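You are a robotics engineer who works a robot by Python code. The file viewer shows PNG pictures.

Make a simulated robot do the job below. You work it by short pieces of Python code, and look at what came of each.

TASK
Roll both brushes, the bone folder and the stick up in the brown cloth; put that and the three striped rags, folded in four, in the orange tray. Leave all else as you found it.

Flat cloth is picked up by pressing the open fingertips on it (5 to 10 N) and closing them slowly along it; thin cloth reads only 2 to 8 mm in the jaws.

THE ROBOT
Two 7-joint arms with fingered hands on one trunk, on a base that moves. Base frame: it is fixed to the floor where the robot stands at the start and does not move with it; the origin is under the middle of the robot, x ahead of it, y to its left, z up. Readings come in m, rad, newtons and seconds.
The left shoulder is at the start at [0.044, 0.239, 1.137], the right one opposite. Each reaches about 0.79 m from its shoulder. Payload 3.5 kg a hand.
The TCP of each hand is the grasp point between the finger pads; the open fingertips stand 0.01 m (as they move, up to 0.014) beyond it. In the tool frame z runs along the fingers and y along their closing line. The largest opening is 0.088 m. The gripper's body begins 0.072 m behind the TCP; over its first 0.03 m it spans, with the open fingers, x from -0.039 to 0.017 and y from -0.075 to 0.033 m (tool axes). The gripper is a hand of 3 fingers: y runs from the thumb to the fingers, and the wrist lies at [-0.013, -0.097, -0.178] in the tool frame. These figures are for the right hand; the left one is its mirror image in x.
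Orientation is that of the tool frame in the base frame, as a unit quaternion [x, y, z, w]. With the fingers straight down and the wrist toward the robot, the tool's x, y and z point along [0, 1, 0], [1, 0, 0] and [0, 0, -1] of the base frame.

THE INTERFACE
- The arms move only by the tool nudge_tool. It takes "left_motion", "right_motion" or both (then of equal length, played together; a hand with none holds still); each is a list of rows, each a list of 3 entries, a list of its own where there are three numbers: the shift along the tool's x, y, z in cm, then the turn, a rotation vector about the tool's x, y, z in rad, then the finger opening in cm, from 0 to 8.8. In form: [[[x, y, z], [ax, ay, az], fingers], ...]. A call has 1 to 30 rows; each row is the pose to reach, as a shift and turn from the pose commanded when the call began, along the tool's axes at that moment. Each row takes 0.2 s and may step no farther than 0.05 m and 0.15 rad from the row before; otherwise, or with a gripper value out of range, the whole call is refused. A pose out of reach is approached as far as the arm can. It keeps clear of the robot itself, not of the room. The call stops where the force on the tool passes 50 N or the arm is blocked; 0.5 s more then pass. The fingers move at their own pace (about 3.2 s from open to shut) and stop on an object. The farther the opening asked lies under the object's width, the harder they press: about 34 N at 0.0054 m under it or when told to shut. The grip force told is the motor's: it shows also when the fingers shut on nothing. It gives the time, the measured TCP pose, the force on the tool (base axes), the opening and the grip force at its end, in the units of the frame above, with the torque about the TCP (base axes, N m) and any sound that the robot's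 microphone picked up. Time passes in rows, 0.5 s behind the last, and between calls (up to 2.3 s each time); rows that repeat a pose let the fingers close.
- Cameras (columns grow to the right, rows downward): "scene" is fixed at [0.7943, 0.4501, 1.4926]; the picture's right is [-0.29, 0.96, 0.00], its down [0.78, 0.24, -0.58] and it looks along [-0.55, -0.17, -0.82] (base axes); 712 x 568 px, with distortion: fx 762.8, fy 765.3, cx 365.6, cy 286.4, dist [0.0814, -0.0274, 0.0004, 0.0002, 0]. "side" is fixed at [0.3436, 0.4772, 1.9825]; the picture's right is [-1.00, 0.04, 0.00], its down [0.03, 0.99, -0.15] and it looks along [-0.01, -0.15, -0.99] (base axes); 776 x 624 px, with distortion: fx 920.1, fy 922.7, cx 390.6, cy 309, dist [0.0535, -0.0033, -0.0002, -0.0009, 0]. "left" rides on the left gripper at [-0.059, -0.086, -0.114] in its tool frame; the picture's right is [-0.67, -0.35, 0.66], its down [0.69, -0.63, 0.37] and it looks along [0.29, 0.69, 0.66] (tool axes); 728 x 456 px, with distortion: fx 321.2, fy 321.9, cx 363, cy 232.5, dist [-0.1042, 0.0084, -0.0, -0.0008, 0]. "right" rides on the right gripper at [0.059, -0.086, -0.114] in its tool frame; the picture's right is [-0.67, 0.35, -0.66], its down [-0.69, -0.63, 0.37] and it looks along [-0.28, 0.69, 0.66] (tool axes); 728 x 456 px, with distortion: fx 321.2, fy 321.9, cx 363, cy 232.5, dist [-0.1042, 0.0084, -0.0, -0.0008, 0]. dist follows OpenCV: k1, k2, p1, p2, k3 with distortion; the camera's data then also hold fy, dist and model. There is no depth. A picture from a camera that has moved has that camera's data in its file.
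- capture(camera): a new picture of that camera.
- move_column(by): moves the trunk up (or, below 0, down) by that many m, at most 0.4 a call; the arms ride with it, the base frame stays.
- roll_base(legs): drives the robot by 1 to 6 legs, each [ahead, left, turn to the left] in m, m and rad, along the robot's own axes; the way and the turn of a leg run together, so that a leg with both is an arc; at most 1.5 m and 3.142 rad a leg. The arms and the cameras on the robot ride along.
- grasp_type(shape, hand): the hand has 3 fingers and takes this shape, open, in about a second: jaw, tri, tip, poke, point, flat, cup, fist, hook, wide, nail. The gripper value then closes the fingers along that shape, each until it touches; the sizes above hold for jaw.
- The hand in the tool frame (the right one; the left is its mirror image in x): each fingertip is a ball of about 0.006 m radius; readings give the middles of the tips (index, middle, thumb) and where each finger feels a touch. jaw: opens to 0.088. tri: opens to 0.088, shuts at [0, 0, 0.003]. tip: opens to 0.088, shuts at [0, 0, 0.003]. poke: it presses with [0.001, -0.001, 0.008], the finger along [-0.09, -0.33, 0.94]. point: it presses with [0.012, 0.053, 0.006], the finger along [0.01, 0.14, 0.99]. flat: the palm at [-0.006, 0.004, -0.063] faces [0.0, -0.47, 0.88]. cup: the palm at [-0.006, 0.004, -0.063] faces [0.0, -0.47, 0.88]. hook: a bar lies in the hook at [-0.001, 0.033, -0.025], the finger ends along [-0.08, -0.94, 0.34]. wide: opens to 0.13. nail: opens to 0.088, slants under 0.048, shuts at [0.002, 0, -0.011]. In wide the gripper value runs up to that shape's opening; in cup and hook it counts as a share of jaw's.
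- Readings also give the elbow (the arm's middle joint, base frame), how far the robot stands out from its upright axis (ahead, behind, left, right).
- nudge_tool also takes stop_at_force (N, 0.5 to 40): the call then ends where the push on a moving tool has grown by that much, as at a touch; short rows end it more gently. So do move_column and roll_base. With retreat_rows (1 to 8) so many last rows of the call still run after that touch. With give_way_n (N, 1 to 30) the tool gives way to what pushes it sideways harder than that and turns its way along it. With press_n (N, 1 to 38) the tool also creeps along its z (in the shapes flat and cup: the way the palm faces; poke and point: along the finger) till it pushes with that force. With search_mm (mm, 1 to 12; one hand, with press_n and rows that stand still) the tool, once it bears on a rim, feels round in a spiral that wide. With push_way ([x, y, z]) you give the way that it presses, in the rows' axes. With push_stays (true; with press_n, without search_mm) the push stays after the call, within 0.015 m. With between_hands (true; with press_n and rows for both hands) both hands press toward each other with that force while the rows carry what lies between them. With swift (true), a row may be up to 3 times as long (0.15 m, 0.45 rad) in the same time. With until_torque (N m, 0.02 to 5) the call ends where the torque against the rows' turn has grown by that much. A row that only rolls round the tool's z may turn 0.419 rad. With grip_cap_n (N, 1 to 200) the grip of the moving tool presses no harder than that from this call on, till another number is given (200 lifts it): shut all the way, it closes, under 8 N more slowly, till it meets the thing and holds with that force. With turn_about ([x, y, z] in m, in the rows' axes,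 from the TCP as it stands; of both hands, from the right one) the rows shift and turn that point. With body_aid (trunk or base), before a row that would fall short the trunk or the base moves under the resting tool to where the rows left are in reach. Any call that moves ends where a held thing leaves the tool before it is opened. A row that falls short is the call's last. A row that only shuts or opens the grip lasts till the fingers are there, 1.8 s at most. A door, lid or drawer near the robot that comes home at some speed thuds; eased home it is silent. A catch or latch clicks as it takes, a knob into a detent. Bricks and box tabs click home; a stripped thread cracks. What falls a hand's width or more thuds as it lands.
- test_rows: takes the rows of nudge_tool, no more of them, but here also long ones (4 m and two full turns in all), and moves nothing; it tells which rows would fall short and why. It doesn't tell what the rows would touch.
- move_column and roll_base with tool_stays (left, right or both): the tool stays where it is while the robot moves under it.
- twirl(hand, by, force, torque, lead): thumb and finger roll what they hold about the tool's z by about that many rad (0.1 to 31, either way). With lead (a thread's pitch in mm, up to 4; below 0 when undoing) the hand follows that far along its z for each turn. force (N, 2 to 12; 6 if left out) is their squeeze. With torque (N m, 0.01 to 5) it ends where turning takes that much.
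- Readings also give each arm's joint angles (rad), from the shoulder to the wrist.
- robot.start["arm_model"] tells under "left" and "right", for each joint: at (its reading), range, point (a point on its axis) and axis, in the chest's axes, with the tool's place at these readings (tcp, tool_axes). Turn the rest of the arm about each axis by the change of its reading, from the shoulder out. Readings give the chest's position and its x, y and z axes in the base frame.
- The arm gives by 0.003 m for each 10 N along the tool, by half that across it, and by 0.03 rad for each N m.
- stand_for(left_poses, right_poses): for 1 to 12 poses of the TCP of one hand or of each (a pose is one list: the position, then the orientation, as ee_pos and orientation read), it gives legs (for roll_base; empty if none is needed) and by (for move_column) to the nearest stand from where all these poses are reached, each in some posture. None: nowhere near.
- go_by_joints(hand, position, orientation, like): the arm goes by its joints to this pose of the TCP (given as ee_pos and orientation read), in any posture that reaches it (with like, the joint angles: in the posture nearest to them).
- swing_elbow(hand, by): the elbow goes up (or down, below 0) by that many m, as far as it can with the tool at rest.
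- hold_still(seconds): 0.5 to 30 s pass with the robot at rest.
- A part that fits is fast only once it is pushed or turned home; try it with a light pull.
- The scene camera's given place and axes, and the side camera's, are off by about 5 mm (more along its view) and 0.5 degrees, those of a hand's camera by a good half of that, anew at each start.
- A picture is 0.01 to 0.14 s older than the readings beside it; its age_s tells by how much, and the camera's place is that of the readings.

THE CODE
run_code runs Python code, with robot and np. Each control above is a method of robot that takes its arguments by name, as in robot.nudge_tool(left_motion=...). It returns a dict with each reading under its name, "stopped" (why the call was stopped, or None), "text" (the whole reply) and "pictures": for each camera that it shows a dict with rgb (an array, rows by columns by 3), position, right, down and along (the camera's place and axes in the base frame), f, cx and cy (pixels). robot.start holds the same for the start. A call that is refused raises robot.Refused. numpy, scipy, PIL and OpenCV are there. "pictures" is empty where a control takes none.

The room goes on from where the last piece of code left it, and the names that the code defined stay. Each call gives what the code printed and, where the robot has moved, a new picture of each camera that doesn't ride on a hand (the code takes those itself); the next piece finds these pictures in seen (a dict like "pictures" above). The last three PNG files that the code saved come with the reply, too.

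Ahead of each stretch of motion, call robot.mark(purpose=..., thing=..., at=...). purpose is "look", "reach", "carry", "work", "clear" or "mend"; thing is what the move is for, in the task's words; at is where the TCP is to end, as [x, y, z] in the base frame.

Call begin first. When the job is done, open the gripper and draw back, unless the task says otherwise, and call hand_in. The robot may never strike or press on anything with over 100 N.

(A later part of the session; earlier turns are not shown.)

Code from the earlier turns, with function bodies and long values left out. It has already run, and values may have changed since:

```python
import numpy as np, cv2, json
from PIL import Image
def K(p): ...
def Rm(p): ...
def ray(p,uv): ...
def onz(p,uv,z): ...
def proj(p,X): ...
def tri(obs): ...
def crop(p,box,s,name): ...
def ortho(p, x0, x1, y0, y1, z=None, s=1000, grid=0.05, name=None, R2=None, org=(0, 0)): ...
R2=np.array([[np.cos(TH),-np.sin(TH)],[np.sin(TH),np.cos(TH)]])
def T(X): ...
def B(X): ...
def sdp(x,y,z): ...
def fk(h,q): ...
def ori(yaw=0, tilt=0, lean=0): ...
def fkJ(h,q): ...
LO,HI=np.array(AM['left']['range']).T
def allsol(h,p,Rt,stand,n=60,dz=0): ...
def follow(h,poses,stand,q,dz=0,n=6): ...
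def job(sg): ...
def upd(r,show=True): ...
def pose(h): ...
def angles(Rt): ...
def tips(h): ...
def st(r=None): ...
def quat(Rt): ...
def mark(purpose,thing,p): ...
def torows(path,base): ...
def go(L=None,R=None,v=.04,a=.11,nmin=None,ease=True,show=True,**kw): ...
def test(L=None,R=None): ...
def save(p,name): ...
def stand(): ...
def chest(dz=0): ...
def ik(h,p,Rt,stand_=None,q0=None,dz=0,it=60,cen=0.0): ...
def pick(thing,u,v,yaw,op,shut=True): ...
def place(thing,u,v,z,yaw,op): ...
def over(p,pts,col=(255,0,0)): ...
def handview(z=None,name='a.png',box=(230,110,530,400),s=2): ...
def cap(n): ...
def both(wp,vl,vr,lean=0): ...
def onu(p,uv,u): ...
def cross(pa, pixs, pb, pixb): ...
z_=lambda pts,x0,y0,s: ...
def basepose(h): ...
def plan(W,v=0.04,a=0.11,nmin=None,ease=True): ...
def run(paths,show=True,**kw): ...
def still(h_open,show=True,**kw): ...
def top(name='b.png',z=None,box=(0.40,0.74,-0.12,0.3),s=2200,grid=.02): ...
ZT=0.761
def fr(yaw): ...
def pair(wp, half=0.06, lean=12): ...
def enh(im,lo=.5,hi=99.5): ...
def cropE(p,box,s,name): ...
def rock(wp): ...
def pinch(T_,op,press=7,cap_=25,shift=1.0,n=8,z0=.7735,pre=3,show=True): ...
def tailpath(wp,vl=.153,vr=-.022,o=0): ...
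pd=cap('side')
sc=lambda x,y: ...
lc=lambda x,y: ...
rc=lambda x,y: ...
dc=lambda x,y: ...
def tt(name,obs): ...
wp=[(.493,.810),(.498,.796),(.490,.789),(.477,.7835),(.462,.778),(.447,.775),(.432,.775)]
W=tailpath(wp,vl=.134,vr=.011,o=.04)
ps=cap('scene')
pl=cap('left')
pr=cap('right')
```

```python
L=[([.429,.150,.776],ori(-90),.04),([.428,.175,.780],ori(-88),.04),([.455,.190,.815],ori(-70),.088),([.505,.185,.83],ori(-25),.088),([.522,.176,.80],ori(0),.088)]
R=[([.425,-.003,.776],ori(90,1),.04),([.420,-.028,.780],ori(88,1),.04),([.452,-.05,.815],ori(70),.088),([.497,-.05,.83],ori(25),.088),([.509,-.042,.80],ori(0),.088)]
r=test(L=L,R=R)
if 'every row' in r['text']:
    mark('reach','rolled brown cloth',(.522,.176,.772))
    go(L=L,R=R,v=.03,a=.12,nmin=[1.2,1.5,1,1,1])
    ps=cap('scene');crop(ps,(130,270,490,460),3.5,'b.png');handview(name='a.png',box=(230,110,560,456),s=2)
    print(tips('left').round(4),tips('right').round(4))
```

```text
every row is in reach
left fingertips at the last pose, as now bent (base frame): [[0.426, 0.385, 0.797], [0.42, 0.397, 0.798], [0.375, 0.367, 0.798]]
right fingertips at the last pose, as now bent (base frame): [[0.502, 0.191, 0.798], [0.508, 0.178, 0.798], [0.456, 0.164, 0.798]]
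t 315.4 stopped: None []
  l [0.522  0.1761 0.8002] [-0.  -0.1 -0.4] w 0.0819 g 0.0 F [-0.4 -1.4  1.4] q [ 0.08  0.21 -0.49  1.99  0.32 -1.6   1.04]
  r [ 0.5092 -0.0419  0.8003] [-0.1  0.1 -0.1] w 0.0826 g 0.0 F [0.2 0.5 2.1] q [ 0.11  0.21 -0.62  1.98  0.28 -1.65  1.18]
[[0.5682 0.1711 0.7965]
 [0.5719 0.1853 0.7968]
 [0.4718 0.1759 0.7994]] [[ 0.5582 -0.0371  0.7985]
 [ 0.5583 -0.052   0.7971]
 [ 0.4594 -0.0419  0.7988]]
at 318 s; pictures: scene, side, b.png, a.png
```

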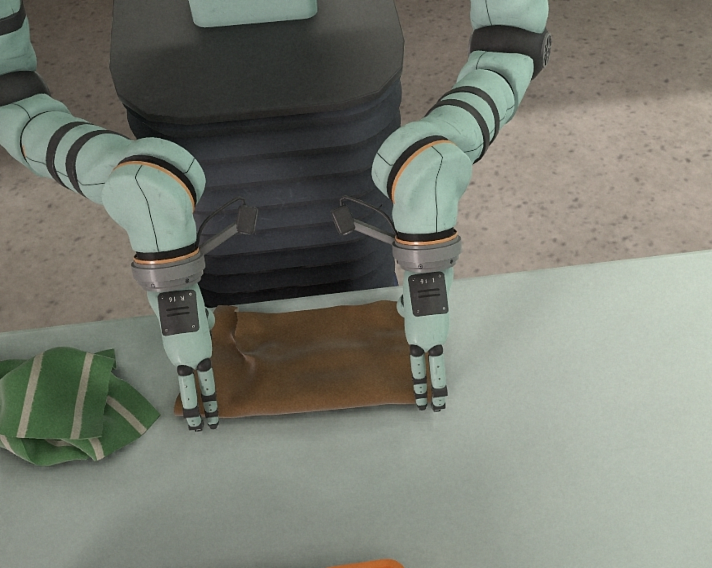

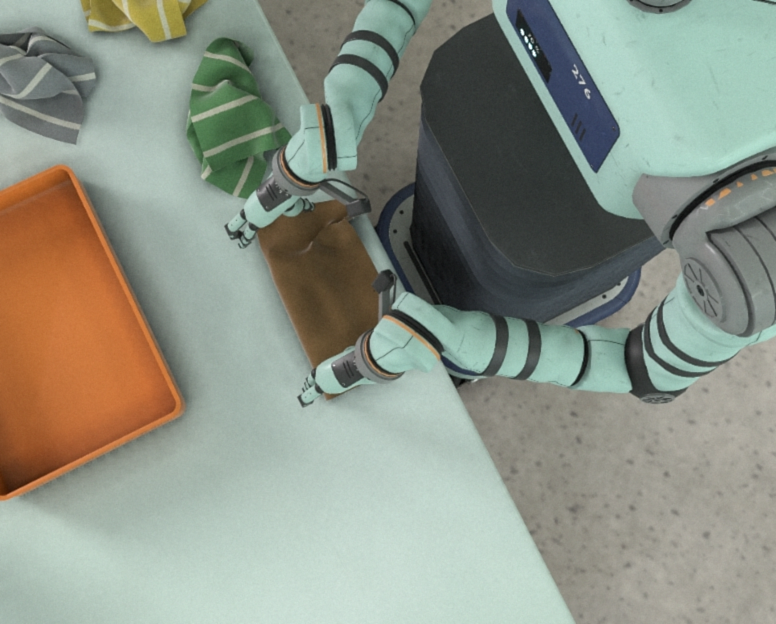

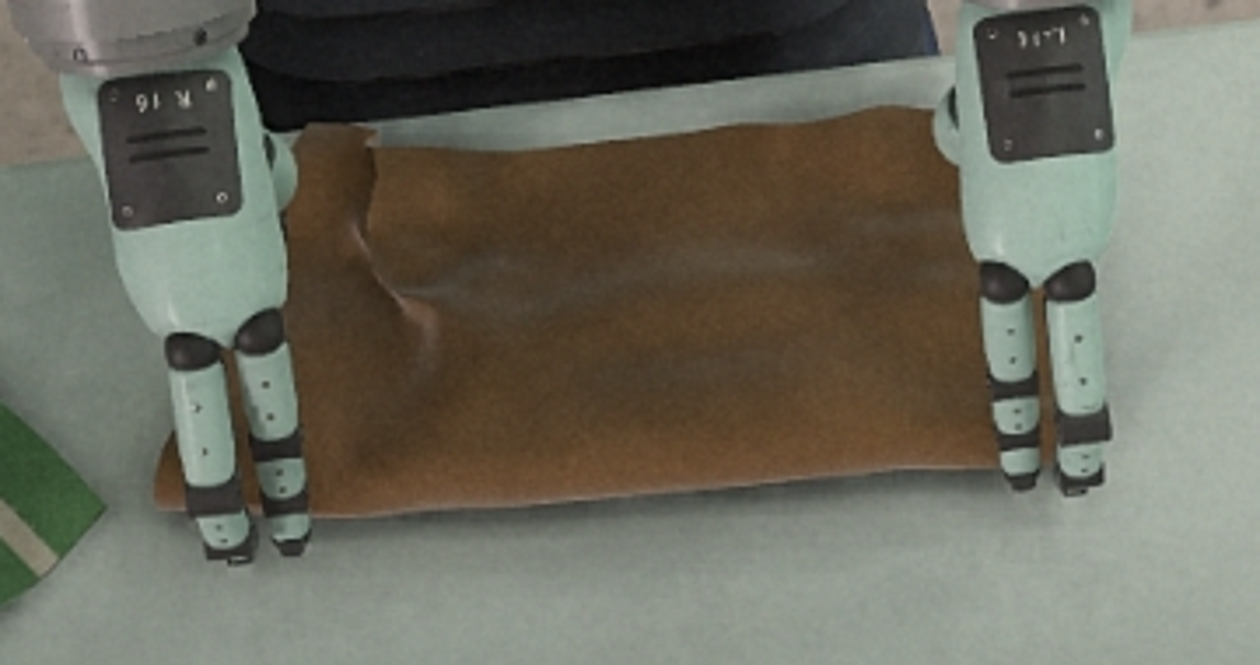

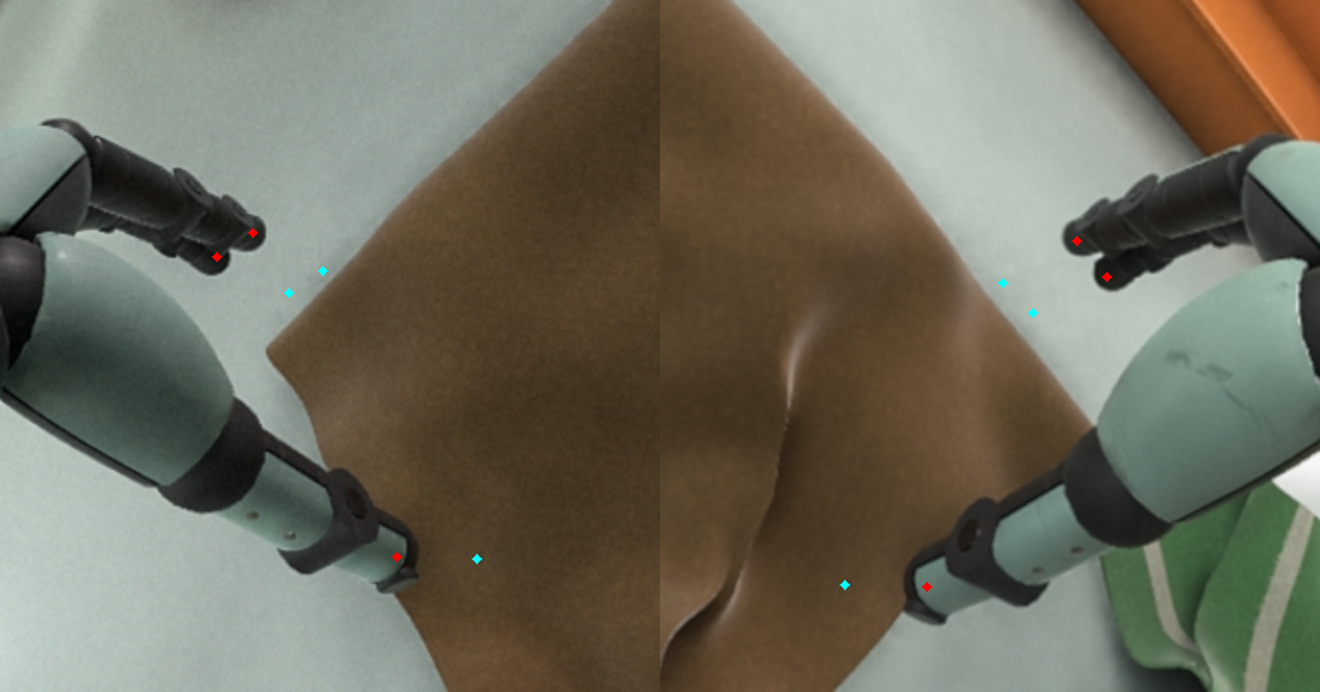

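```python
pd=cap('side');ortho(pd,0.66,1.02,-0.30,0.20,z=ZT+.004,s=2000,name='a.png',R2=R2,grid=.02)
ortho(pd,0.66,1.02,-0.30,0.20,z=.81,s=2000,name='b.png',R2=R2,grid=.02)
def two(wp,half=.109):
    return dict(L=[([u,v+half,z],ori(0,t),o) for u,v,z,t,o in wp],R=[([u,v-half,z],ori(0,t),o) for u,v,z,t,o in wp])
wp=[(.53,.06,.86,10,0),(.62,.02,.92,25,0),(.76,-.04,.92,40,0),(.85,-.052,.87,45,0),(.85,-.052,.82,45,0),(.79,-.052,.785,25,0),(.775,-.052,.778,15,0)]
r=test(**two(wp))
for h in('left','right'):
    q=None
    for k in two(wp)[h[0].upper()]:
        q,e,el=ik(h,k[0],k[1],None,q,cen=.1);print(h,np.round(k[0],3),q.round(2),round(e,4),el.round(2))
print(LO.round(2),HI.round(2))
```

```text
left hand would fall short: row 4, 5, 6 (row 4: the arm is stretched; short by 0.012 m and 0.017 rad; another posture of the arm reaches the last pose; with body_aid the robot looks for a place from which the rows are in reach)
left fingertips at the last pose, as now bent (base frame): [[0.723, 0.389, 0.789], [0.72, 0.404, 0.79], [0.636, 0.355, 0.766]]
right fingertips at the last pose, as now bent (base frame): [[0.813, 0.204, 0.789], [0.819, 0.191, 0.788], [0.728, 0.159, 0.765]]
left [0.53  0.169 0.86 ] [ 0.08  0.22 -0.53  2.14  0.22 -1.6   1.07] 0.0 [0.19 0.34 0.92]
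left [0.62  0.129 0.92 ] [ 0.32  0.18 -0.57  1.97  0.02 -1.45  1.14] 0.0 [0.26 0.32 0.93]
left [0.76  0.069 0.92 ] [ 0.69  0.09 -0.63  1.29 -0.42 -1.    1.45] 0.0 [0.36 0.27 0.98]
left [0.85  0.057 0.87 ] [ 1.17 -0.15 -0.48  0.09 -1.47 -0.62  2.46] 0.0228 [0.41 0.2  1.06]
left [0.85  0.057 0.82 ] [ 1.07 -0.13 -0.47  0.16 -1.58 -0.62  2.51] 0.0453 [0.4  0.21 1.03]
left [0.79  0.057 0.785] [ 1.05 -0.19 -0.26  0.19 -1.06 -0.48  1.77] 0.0036 [0.41 0.18 1.06]
left [0.775 0.057 0.778] [ 1.06 -0.21 -0.02  0.24 -0.71 -0.53  1.24] 0.0002 [0.41 0.18 1.06]
right [ 0.53  -0.049  0.86 ] [ 0.14  0.23 -0.61  2.11  0.21 -1.66  1.19] 0.0 [ 0.2  -0.24  0.92]
right [ 0.62  -0.089  0.92 ] [ 0.3   0.38 -0.52  2.05  0.15 -1.41  1.16] 0.0 [ 0.26 -0.28  0.94]
right [ 0.76  -0.149  0.92 ] [ 0.51  0.47 -0.48  1.54 -0.18 -0.77  1.23] 0.0 [ 0.32 -0.3   0.98]
right [ 0.85  -0.161  0.87 ] [ 0.75  0.18 -0.13  0.77 -1.37 -0.19  1.78] 0.0002 [ 0.38 -0.21  1.  ]
right [ 0.85  -0.161  0.82 ] [ 0.97  0.21 -0.9   0.24 -1.58 -0.52  2.95] 0.0024 [ 0.42 -0.19  1.04]
right [ 0.79  -0.161  0.785] [ 0.77  0.45 -0.84  0.9  -0.14 -0.52  1.47] 0.0 [ 0.38 -0.27  1.02]
right [ 0.775 -0.161  0.778] [ 0.84  0.51 -0.96  0.94  0.32 -0.64  1.27] 0.0 [ 0.39 -0.28  1.04]
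[-1.15 -0.4  -2.57  0.03 -2.86 -2.86 -3.  ] [2.97 2.57 2.57 2.51 2.86 2.86 3.  ]
at 321 s; pictures: scene, side, a.png, b.png
```

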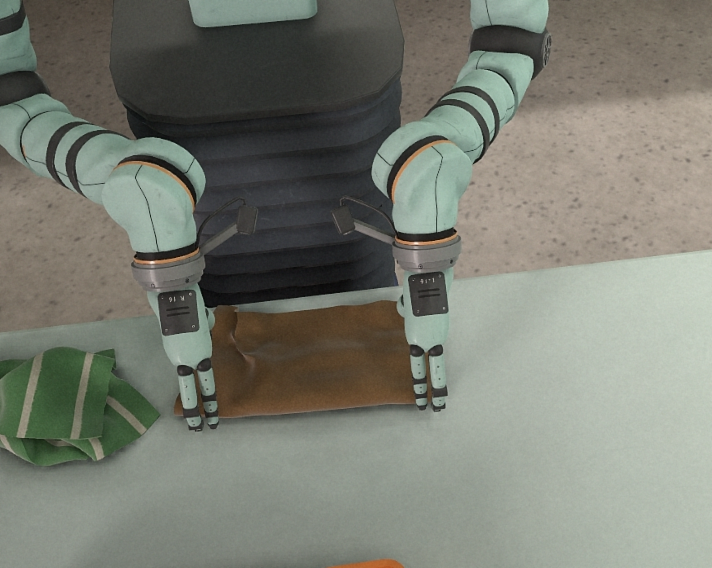

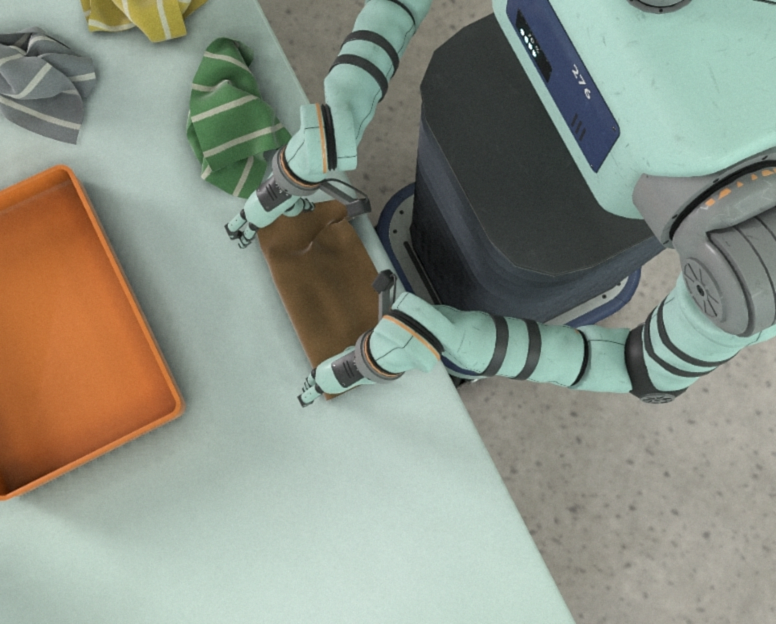

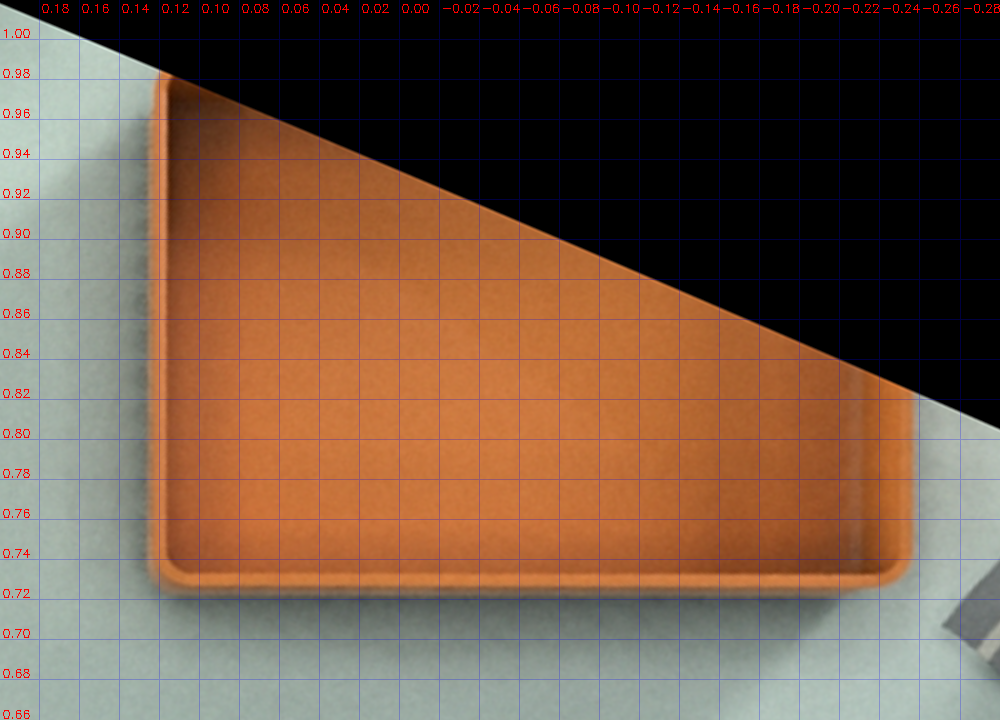

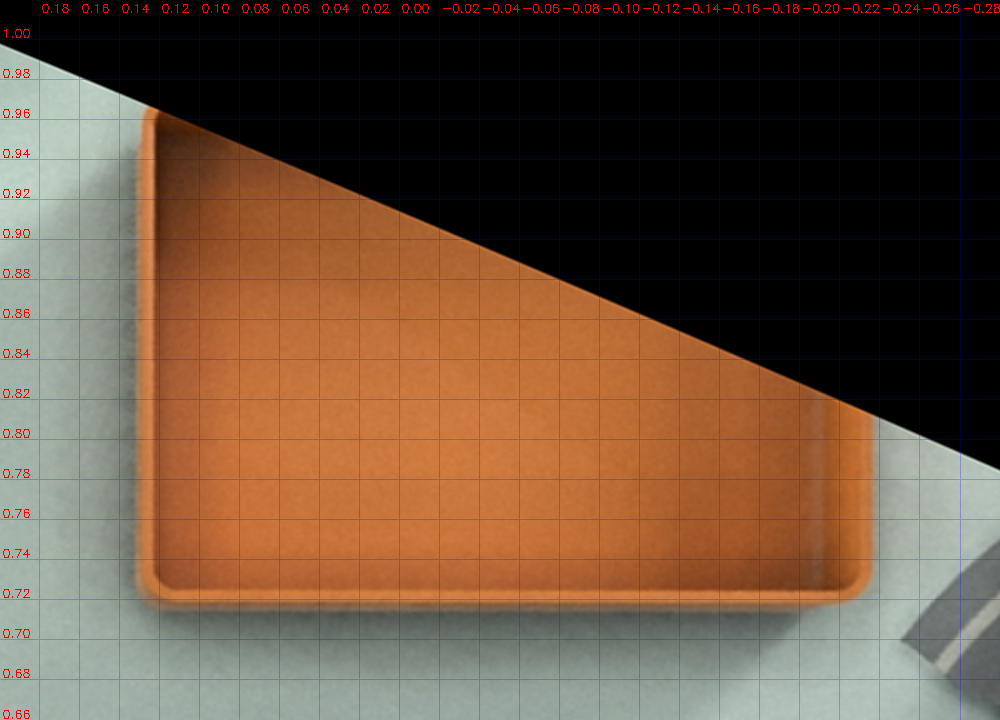

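```python
go(L=[([.526,.175,.7725],ori(0,.5),.088)],R=[([.514,-.042,.7725],ori(0,0),.088)],v=.015,show=False)
still({'left':[.088]*4,'right':[.088]*4},press_n=5)
print(tips('left').round(4),tips('right').round(4))
cl=list(np.linspace(.081,0,14))+[0]
still({'left':cl,'right':cl},grip_cap_n=28)
ps=cap('scene');crop(ps,(130,270,490,460),3.5,'b.png');handview(name='a.png',box=(200,80,560,456),s=2)
```

```text
t 326.0 stopped: None [('right_touch', [None, [-0.0079, 0.0524, 0.0081], None])]
  l [0.5258 0.1751 0.77  ] [-0.1  0.7  0.2] w 0.0819 g 0.1 F [-0.3 -1.8  1.7] q [ 0.08  0.23 -0.52  1.89  0.25 -1.45  1.04]
  r [ 0.5143 -0.0418  0.7685] [-0.   0.4  0. ] w 0.0823 g 0.1 F [-1.5  1.5  6.1] q [ 0.12  0.23 -0.64  1.87  0.22 -1.51  1.19]
[[0.5721 0.17   0.767 ]
 [0.5758 0.1842 0.7672]
 [0.4756 0.1749 0.7685]] [[ 0.5633 -0.037   0.767 ]
 [ 0.5624 -0.0514  0.7651]
 [ 0.4645 -0.0419  0.7667]]
t 336.4 stopped: None []
  l [0.5252 0.1751 0.7705] [-0.1  0.8  0.3] w 0.0028 g 27.7 F [-1.5 -2.3  3.4] q [ 0.08  0.23 -0.52  1.89  0.25 -1.45  1.04]
  r [ 0.5132 -0.0414  0.7692] [-0.   0.2 -0.1] w 0.0066 g 28.1 F [-0.7  2.1  6.6] q [ 0.12  0.23 -0.64  1.88  0.22 -1.52  1.19]
at 339 s; pictures: scene, side, b.png, a.png
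```

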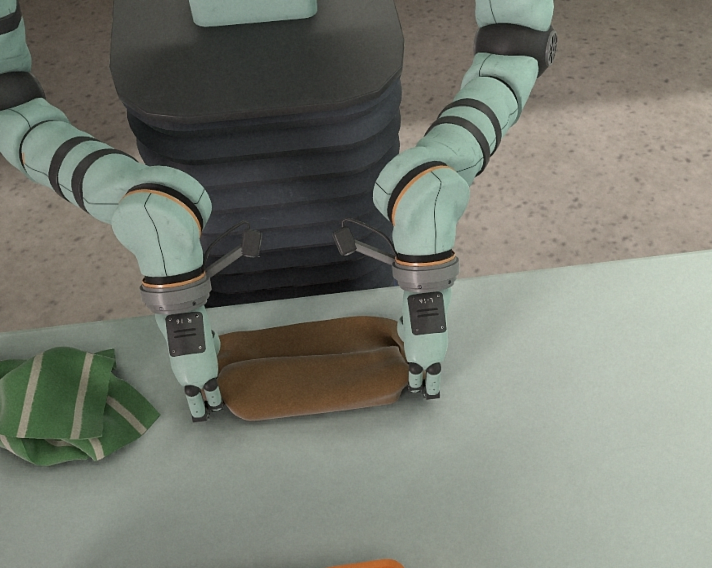

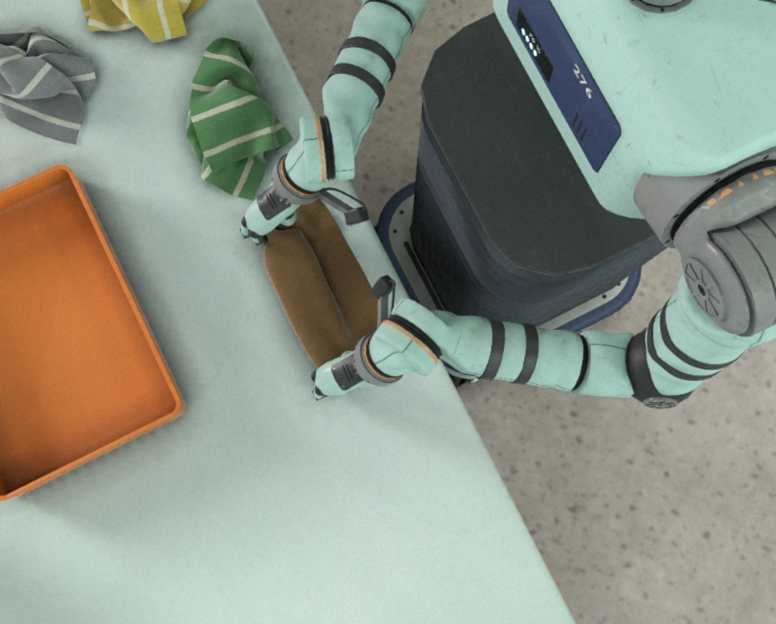

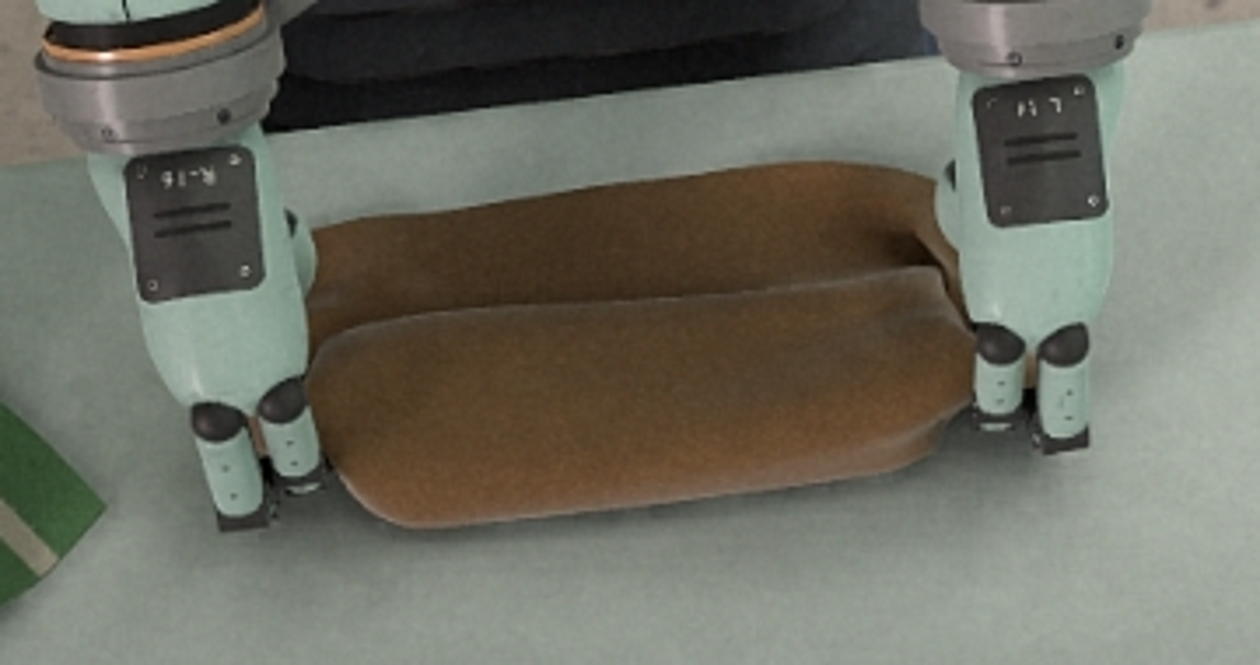

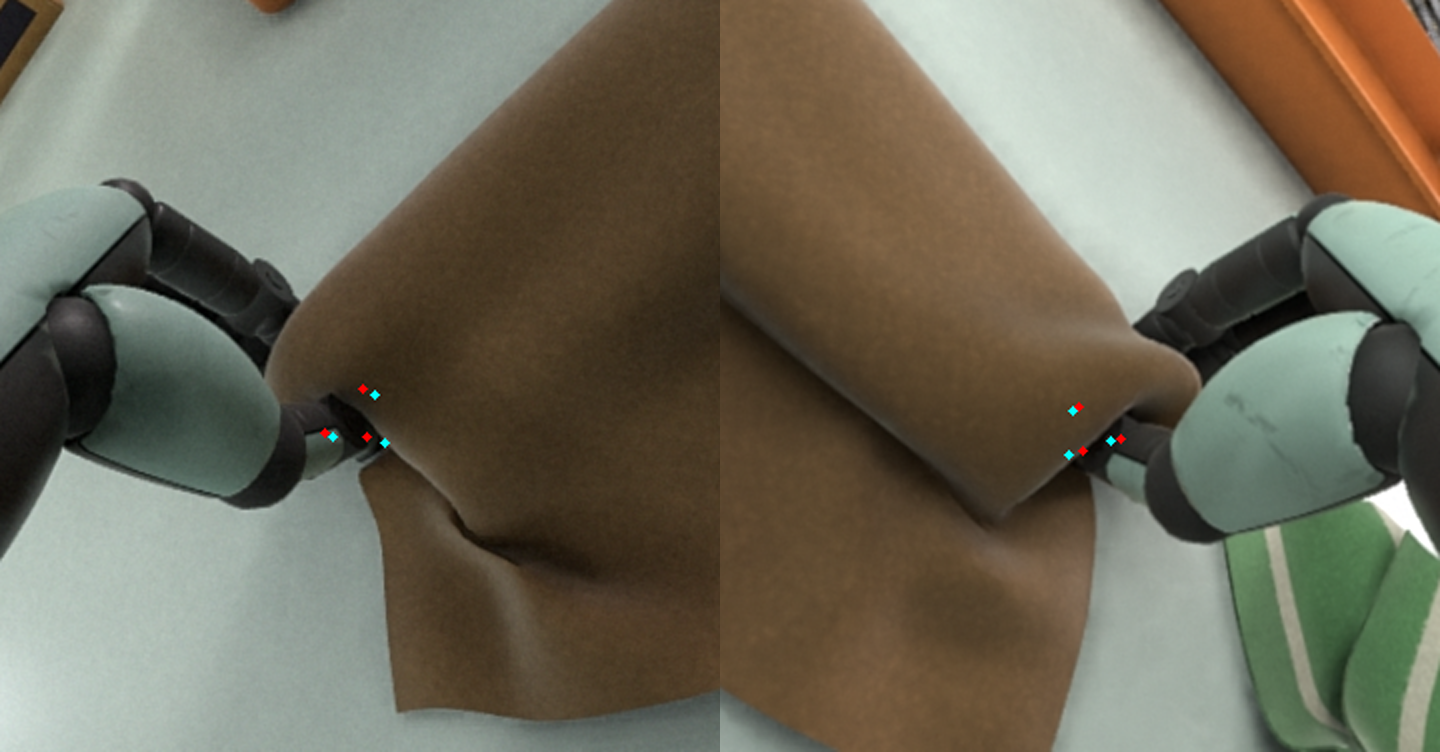

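```python
mark('carry','rolled brown cloth',(.785,.083,.78))
go(L=[([.526,.175,.785],ori(0,1),0),([.530,.173,.815],ori(0,3),0)],R=[([.516,-.042,.785],ori(0,1),0),([.524,-.043,.815],ori(0,3),0)],v=.01)
ps=cap('scene');crop(ps,(130,270,490,460),3.5,'b.png')
pl=cap('left');pr=cap('right');Image.fromarray(np.hstack([pl['rgb'],pr['rgb']])).save('a.png')
```

```text
t 341.1 stopped: None []
  l [0.5314 0.1728 0.8147] [-0.2  2.9 -0.2] w 0.0018 g 28.0 F [-0.2 -1.8 -0.9] q [ 0.09  0.19 -0.49  2.01  0.28 -1.58  1.03]
  r [ 0.5252 -0.0432  0.8122] [0.1 2.4 0.2] w 0.0056 g 28.1 F [ 0.4  0.6 -0.7] q [ 0.13  0.2  -0.59  1.98  0.26 -1.64  1.16]
at 341 s; pictures: scene, side, b.png, a.png
```

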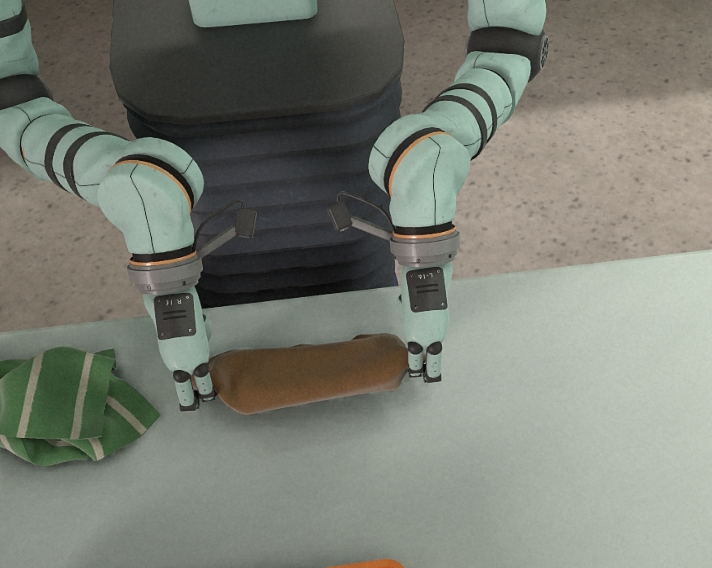

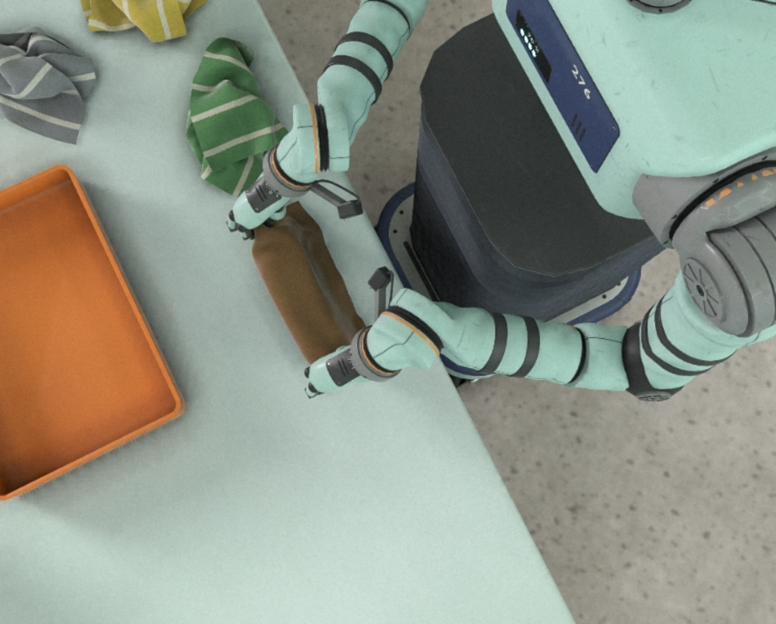

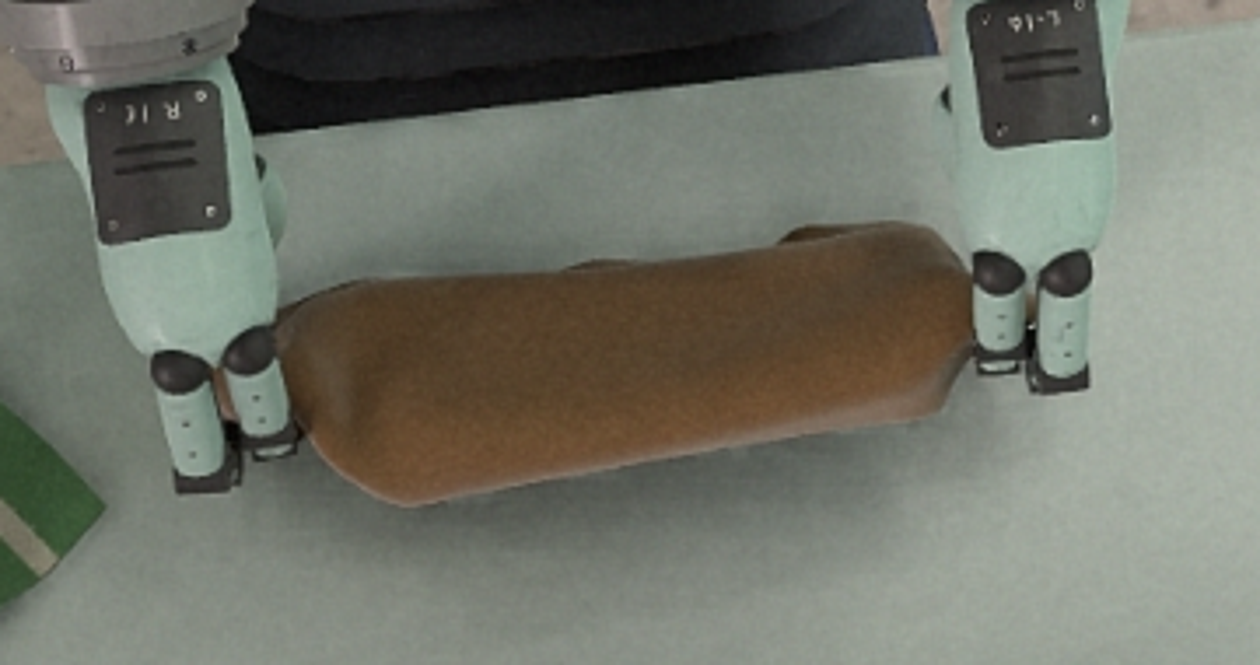

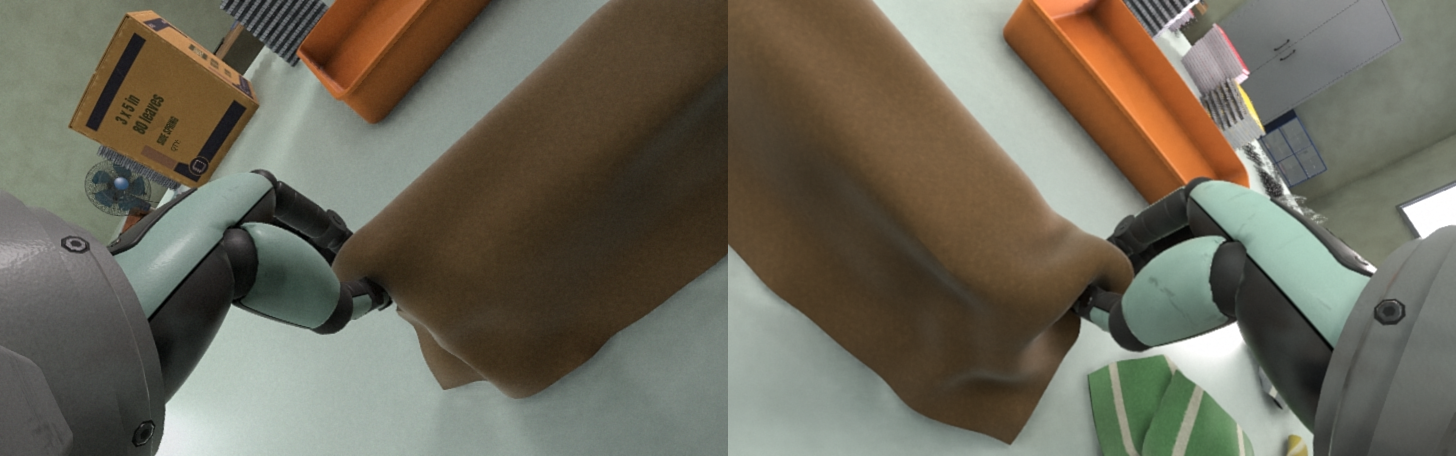

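```python
def two(wp,half=.108,lean=0):
    return dict(L=[([u,v+half,z],ori(0,t),o) for u,v,z,t,o in wp],R=[([u,v-half,z],ori(0,t),o) for u,v,z,t,o in wp])
go(**two([(.56,.055,.865,8,0),(.66,.015,.925,18,0)]),v=.025)
ps=cap('scene');pd=cap('side')
pl=cap('left');pr=cap('right');Image.fromarray(np.hstack([pl['rgb'],pr['rgb']])).save('a.png')
crop(pl,(200,0,560,250),3,'b.png');crop(pr,(200,0,620,300),3,'c.png')
```

```text
t 343.7 stopped: None []
  l [0.6598 0.1228 0.9248] [ 0.1 18.1 -0.1] w 0.0014 g 27.8 F [-0.5 -1.3 -0.5] q [ 0.54  0.23 -0.57  1.83  0.28 -1.6   1.25]
  r [ 0.6597 -0.0934  0.9261] [-0.3 18.5 -0.2] w 0.0053 g 28.3 F [-1.1  2.3 -0.4] q [ 0.42  0.31 -0.4   1.92  0.35 -1.51  1.06]
at 346 s; pictures: scene, side, a.png, b.png, c.png
```

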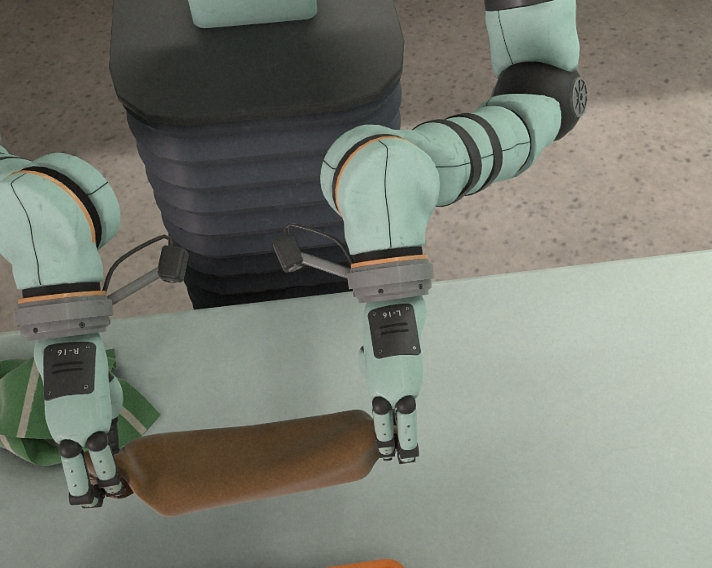

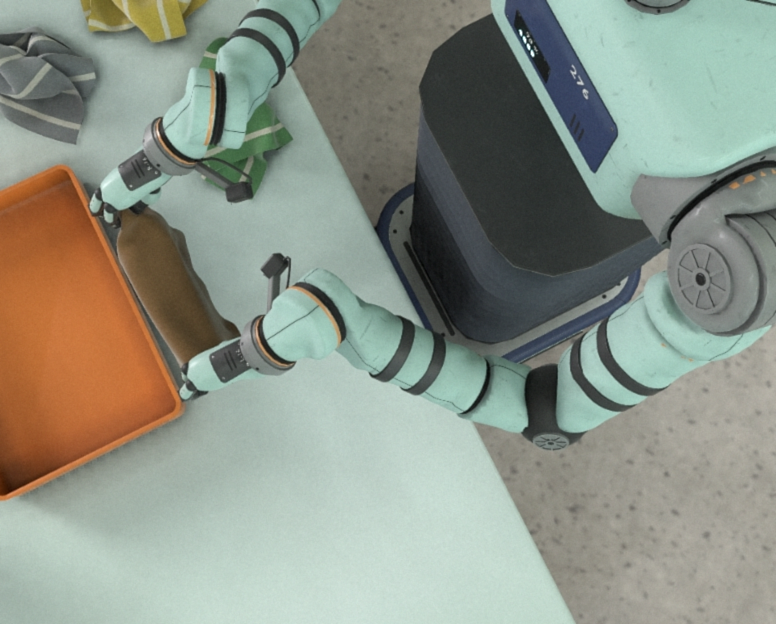

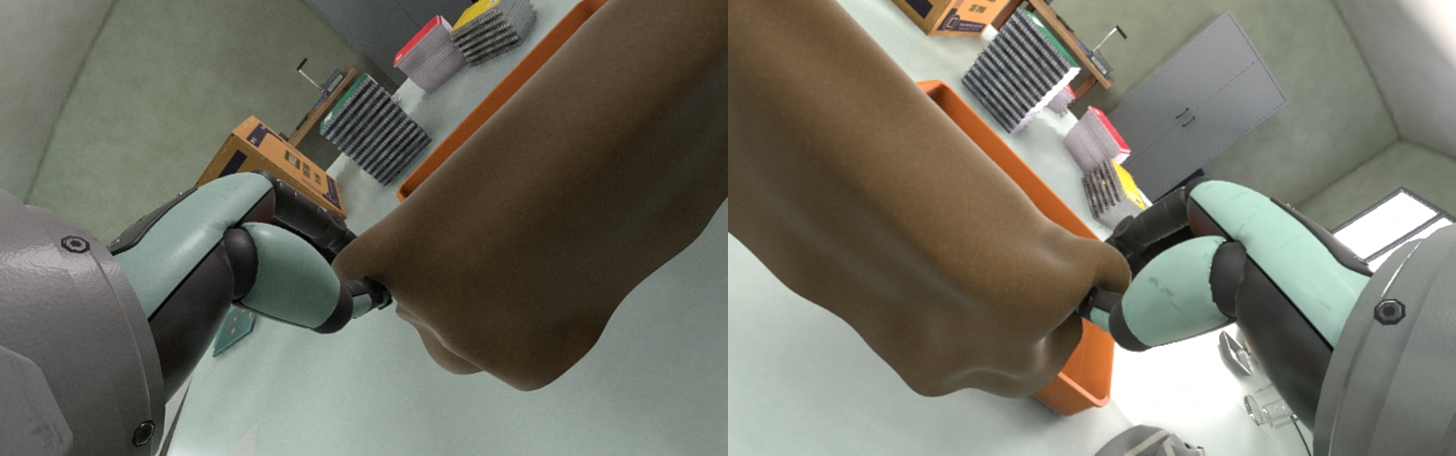

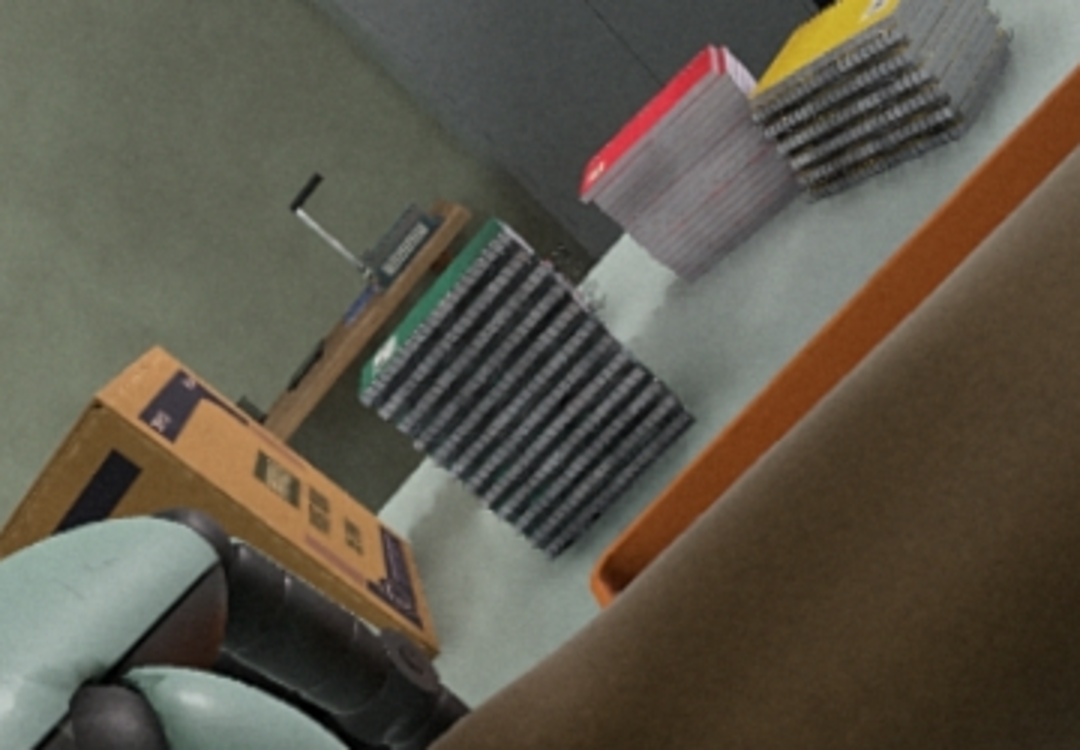

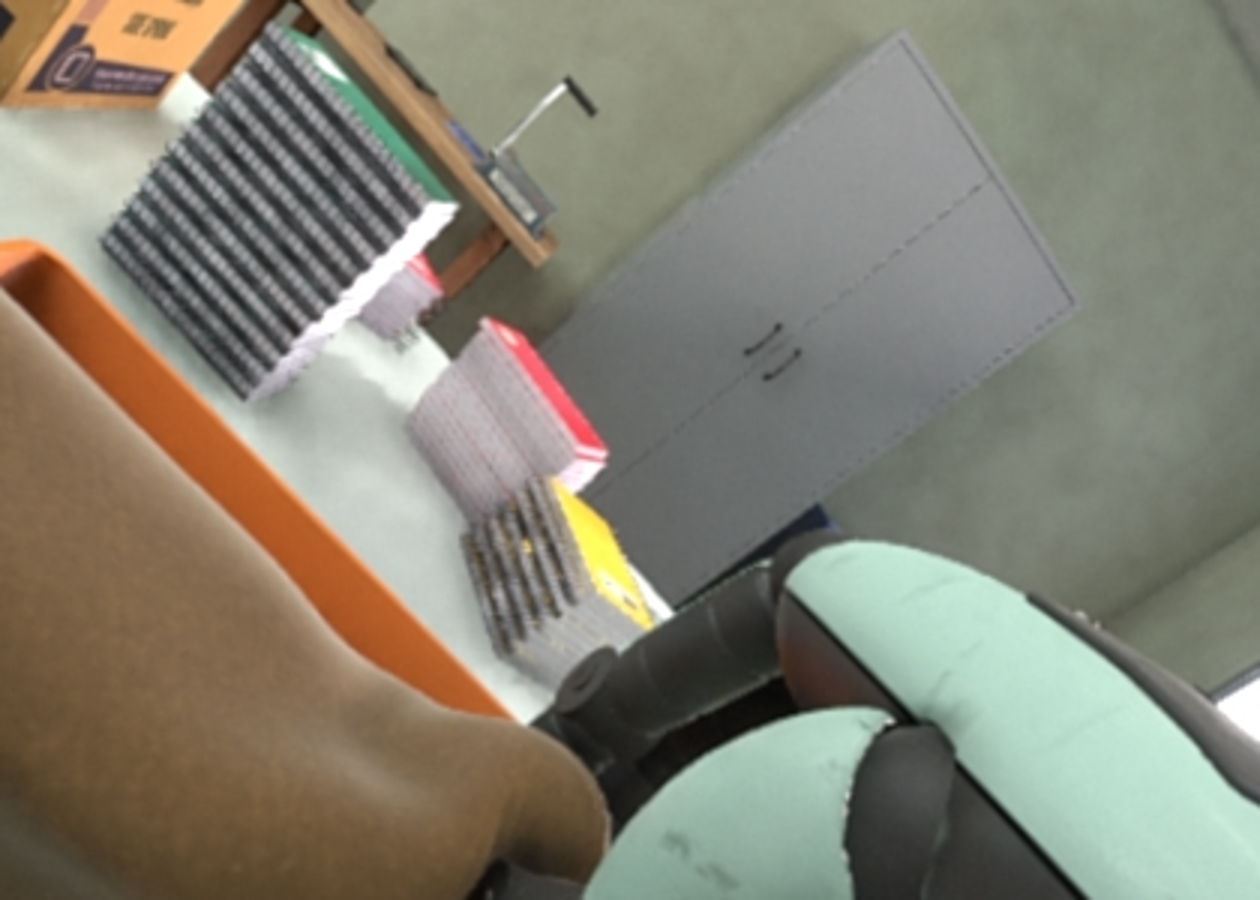

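```python
tt('rim near left',[(ps,(399,563)),(pd,(182,410))])
tt('rim far left',[(pl,(397.5,193)),(pr,(211,81))])
W=two([(.75,-.015,.95,23,0),(.838,-.033,.96,25,0)])
r=test(**W)
if 'every row' in r['text']:
    go(**W,v=.03)
    r=upd(robot.move_column(by=-.11));print(r['text'][:300])
    pl=cap('left');pr=cap('right');Image.fromarray(np.hstack([pl['rgb'],pr['rgb']])).save('a.png')
    top('b.png',z=.83,box=(.66,1.0,-.28,.2),s=2000)
```

```text
rim near left [0.7233 0.1287 0.8085] [array([-2.3, -0.8]), array([-0. ,  1.7])]
rim far left [0.9787 0.1277 0.8031] [array([0.6, 0.5]), array([ 0.6, -0.6])]
every row is in reach
left fingertips at the last pose, as now bent (base frame): [[0.738, 0.418, 0.961], [0.732, 0.429, 0.961], [0.726, 0.417, 0.958]]
right fingertips at the last pose, as now bent (base frame): [[0.825, 0.233, 0.961], [0.831, 0.219, 0.962], [0.818, 0.223, 0.959]]
t 352.5 stopped: None []
  l [0.8372 0.0744 0.9598] [ 0.4 25.   0.3] w 0.0014 g 27.6 F [ 0.6 -1.6  0.5] q [ 1.1   0.15 -0.67  0.93  0.2  -1.05  1.28]
  r [ 0.8385 -0.1399  0.9592] [ 0.6 24.8  0.4] w 0.0053 g 28.4 F [-2.3  0.1  0.4] q [ 0.86  0.39 -0.38  1.2   0.37 -0.97  0.84]
t 354.8 stopped: None []
  l [0.8361 0.0749 0.8523] [ 0.1 24.9  0.3] w 0.0014 g 27.9 F [ 1.3 -1.8  0. ] q [ 0.98 -0.1  -0.14  1.22 -0.09 -1.15  0.85]
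  r [ 0.8373 -0.1397  0.8517] [ 0.5 24.7  0.2] w 0.0053 g 28.0 F [-0.1  0.3 -0.5] q [ 0.82  0.23 -0.05  1.44  0.31 -1.15  0.61]
t: 354.8
left_ee_pos: [0.7277, 0.4184, 0.8523]
left_orientation: [0.526, 0.823, 0.18, 0.118]
left_contact_force: [1.9, -1.1, 0.0]
left_ft_torque: [0.09, 0.23, 0.25]
left_gripper_width: 0.0014
left_finger_force: 27.9
left_shape: jaw
left_fingertips: [[-0.0056, 0.0064, 0.0025], [0.0077, 0.0067, 0.0027
at 357 s; pictures: scene, side, a.png, b.png
```

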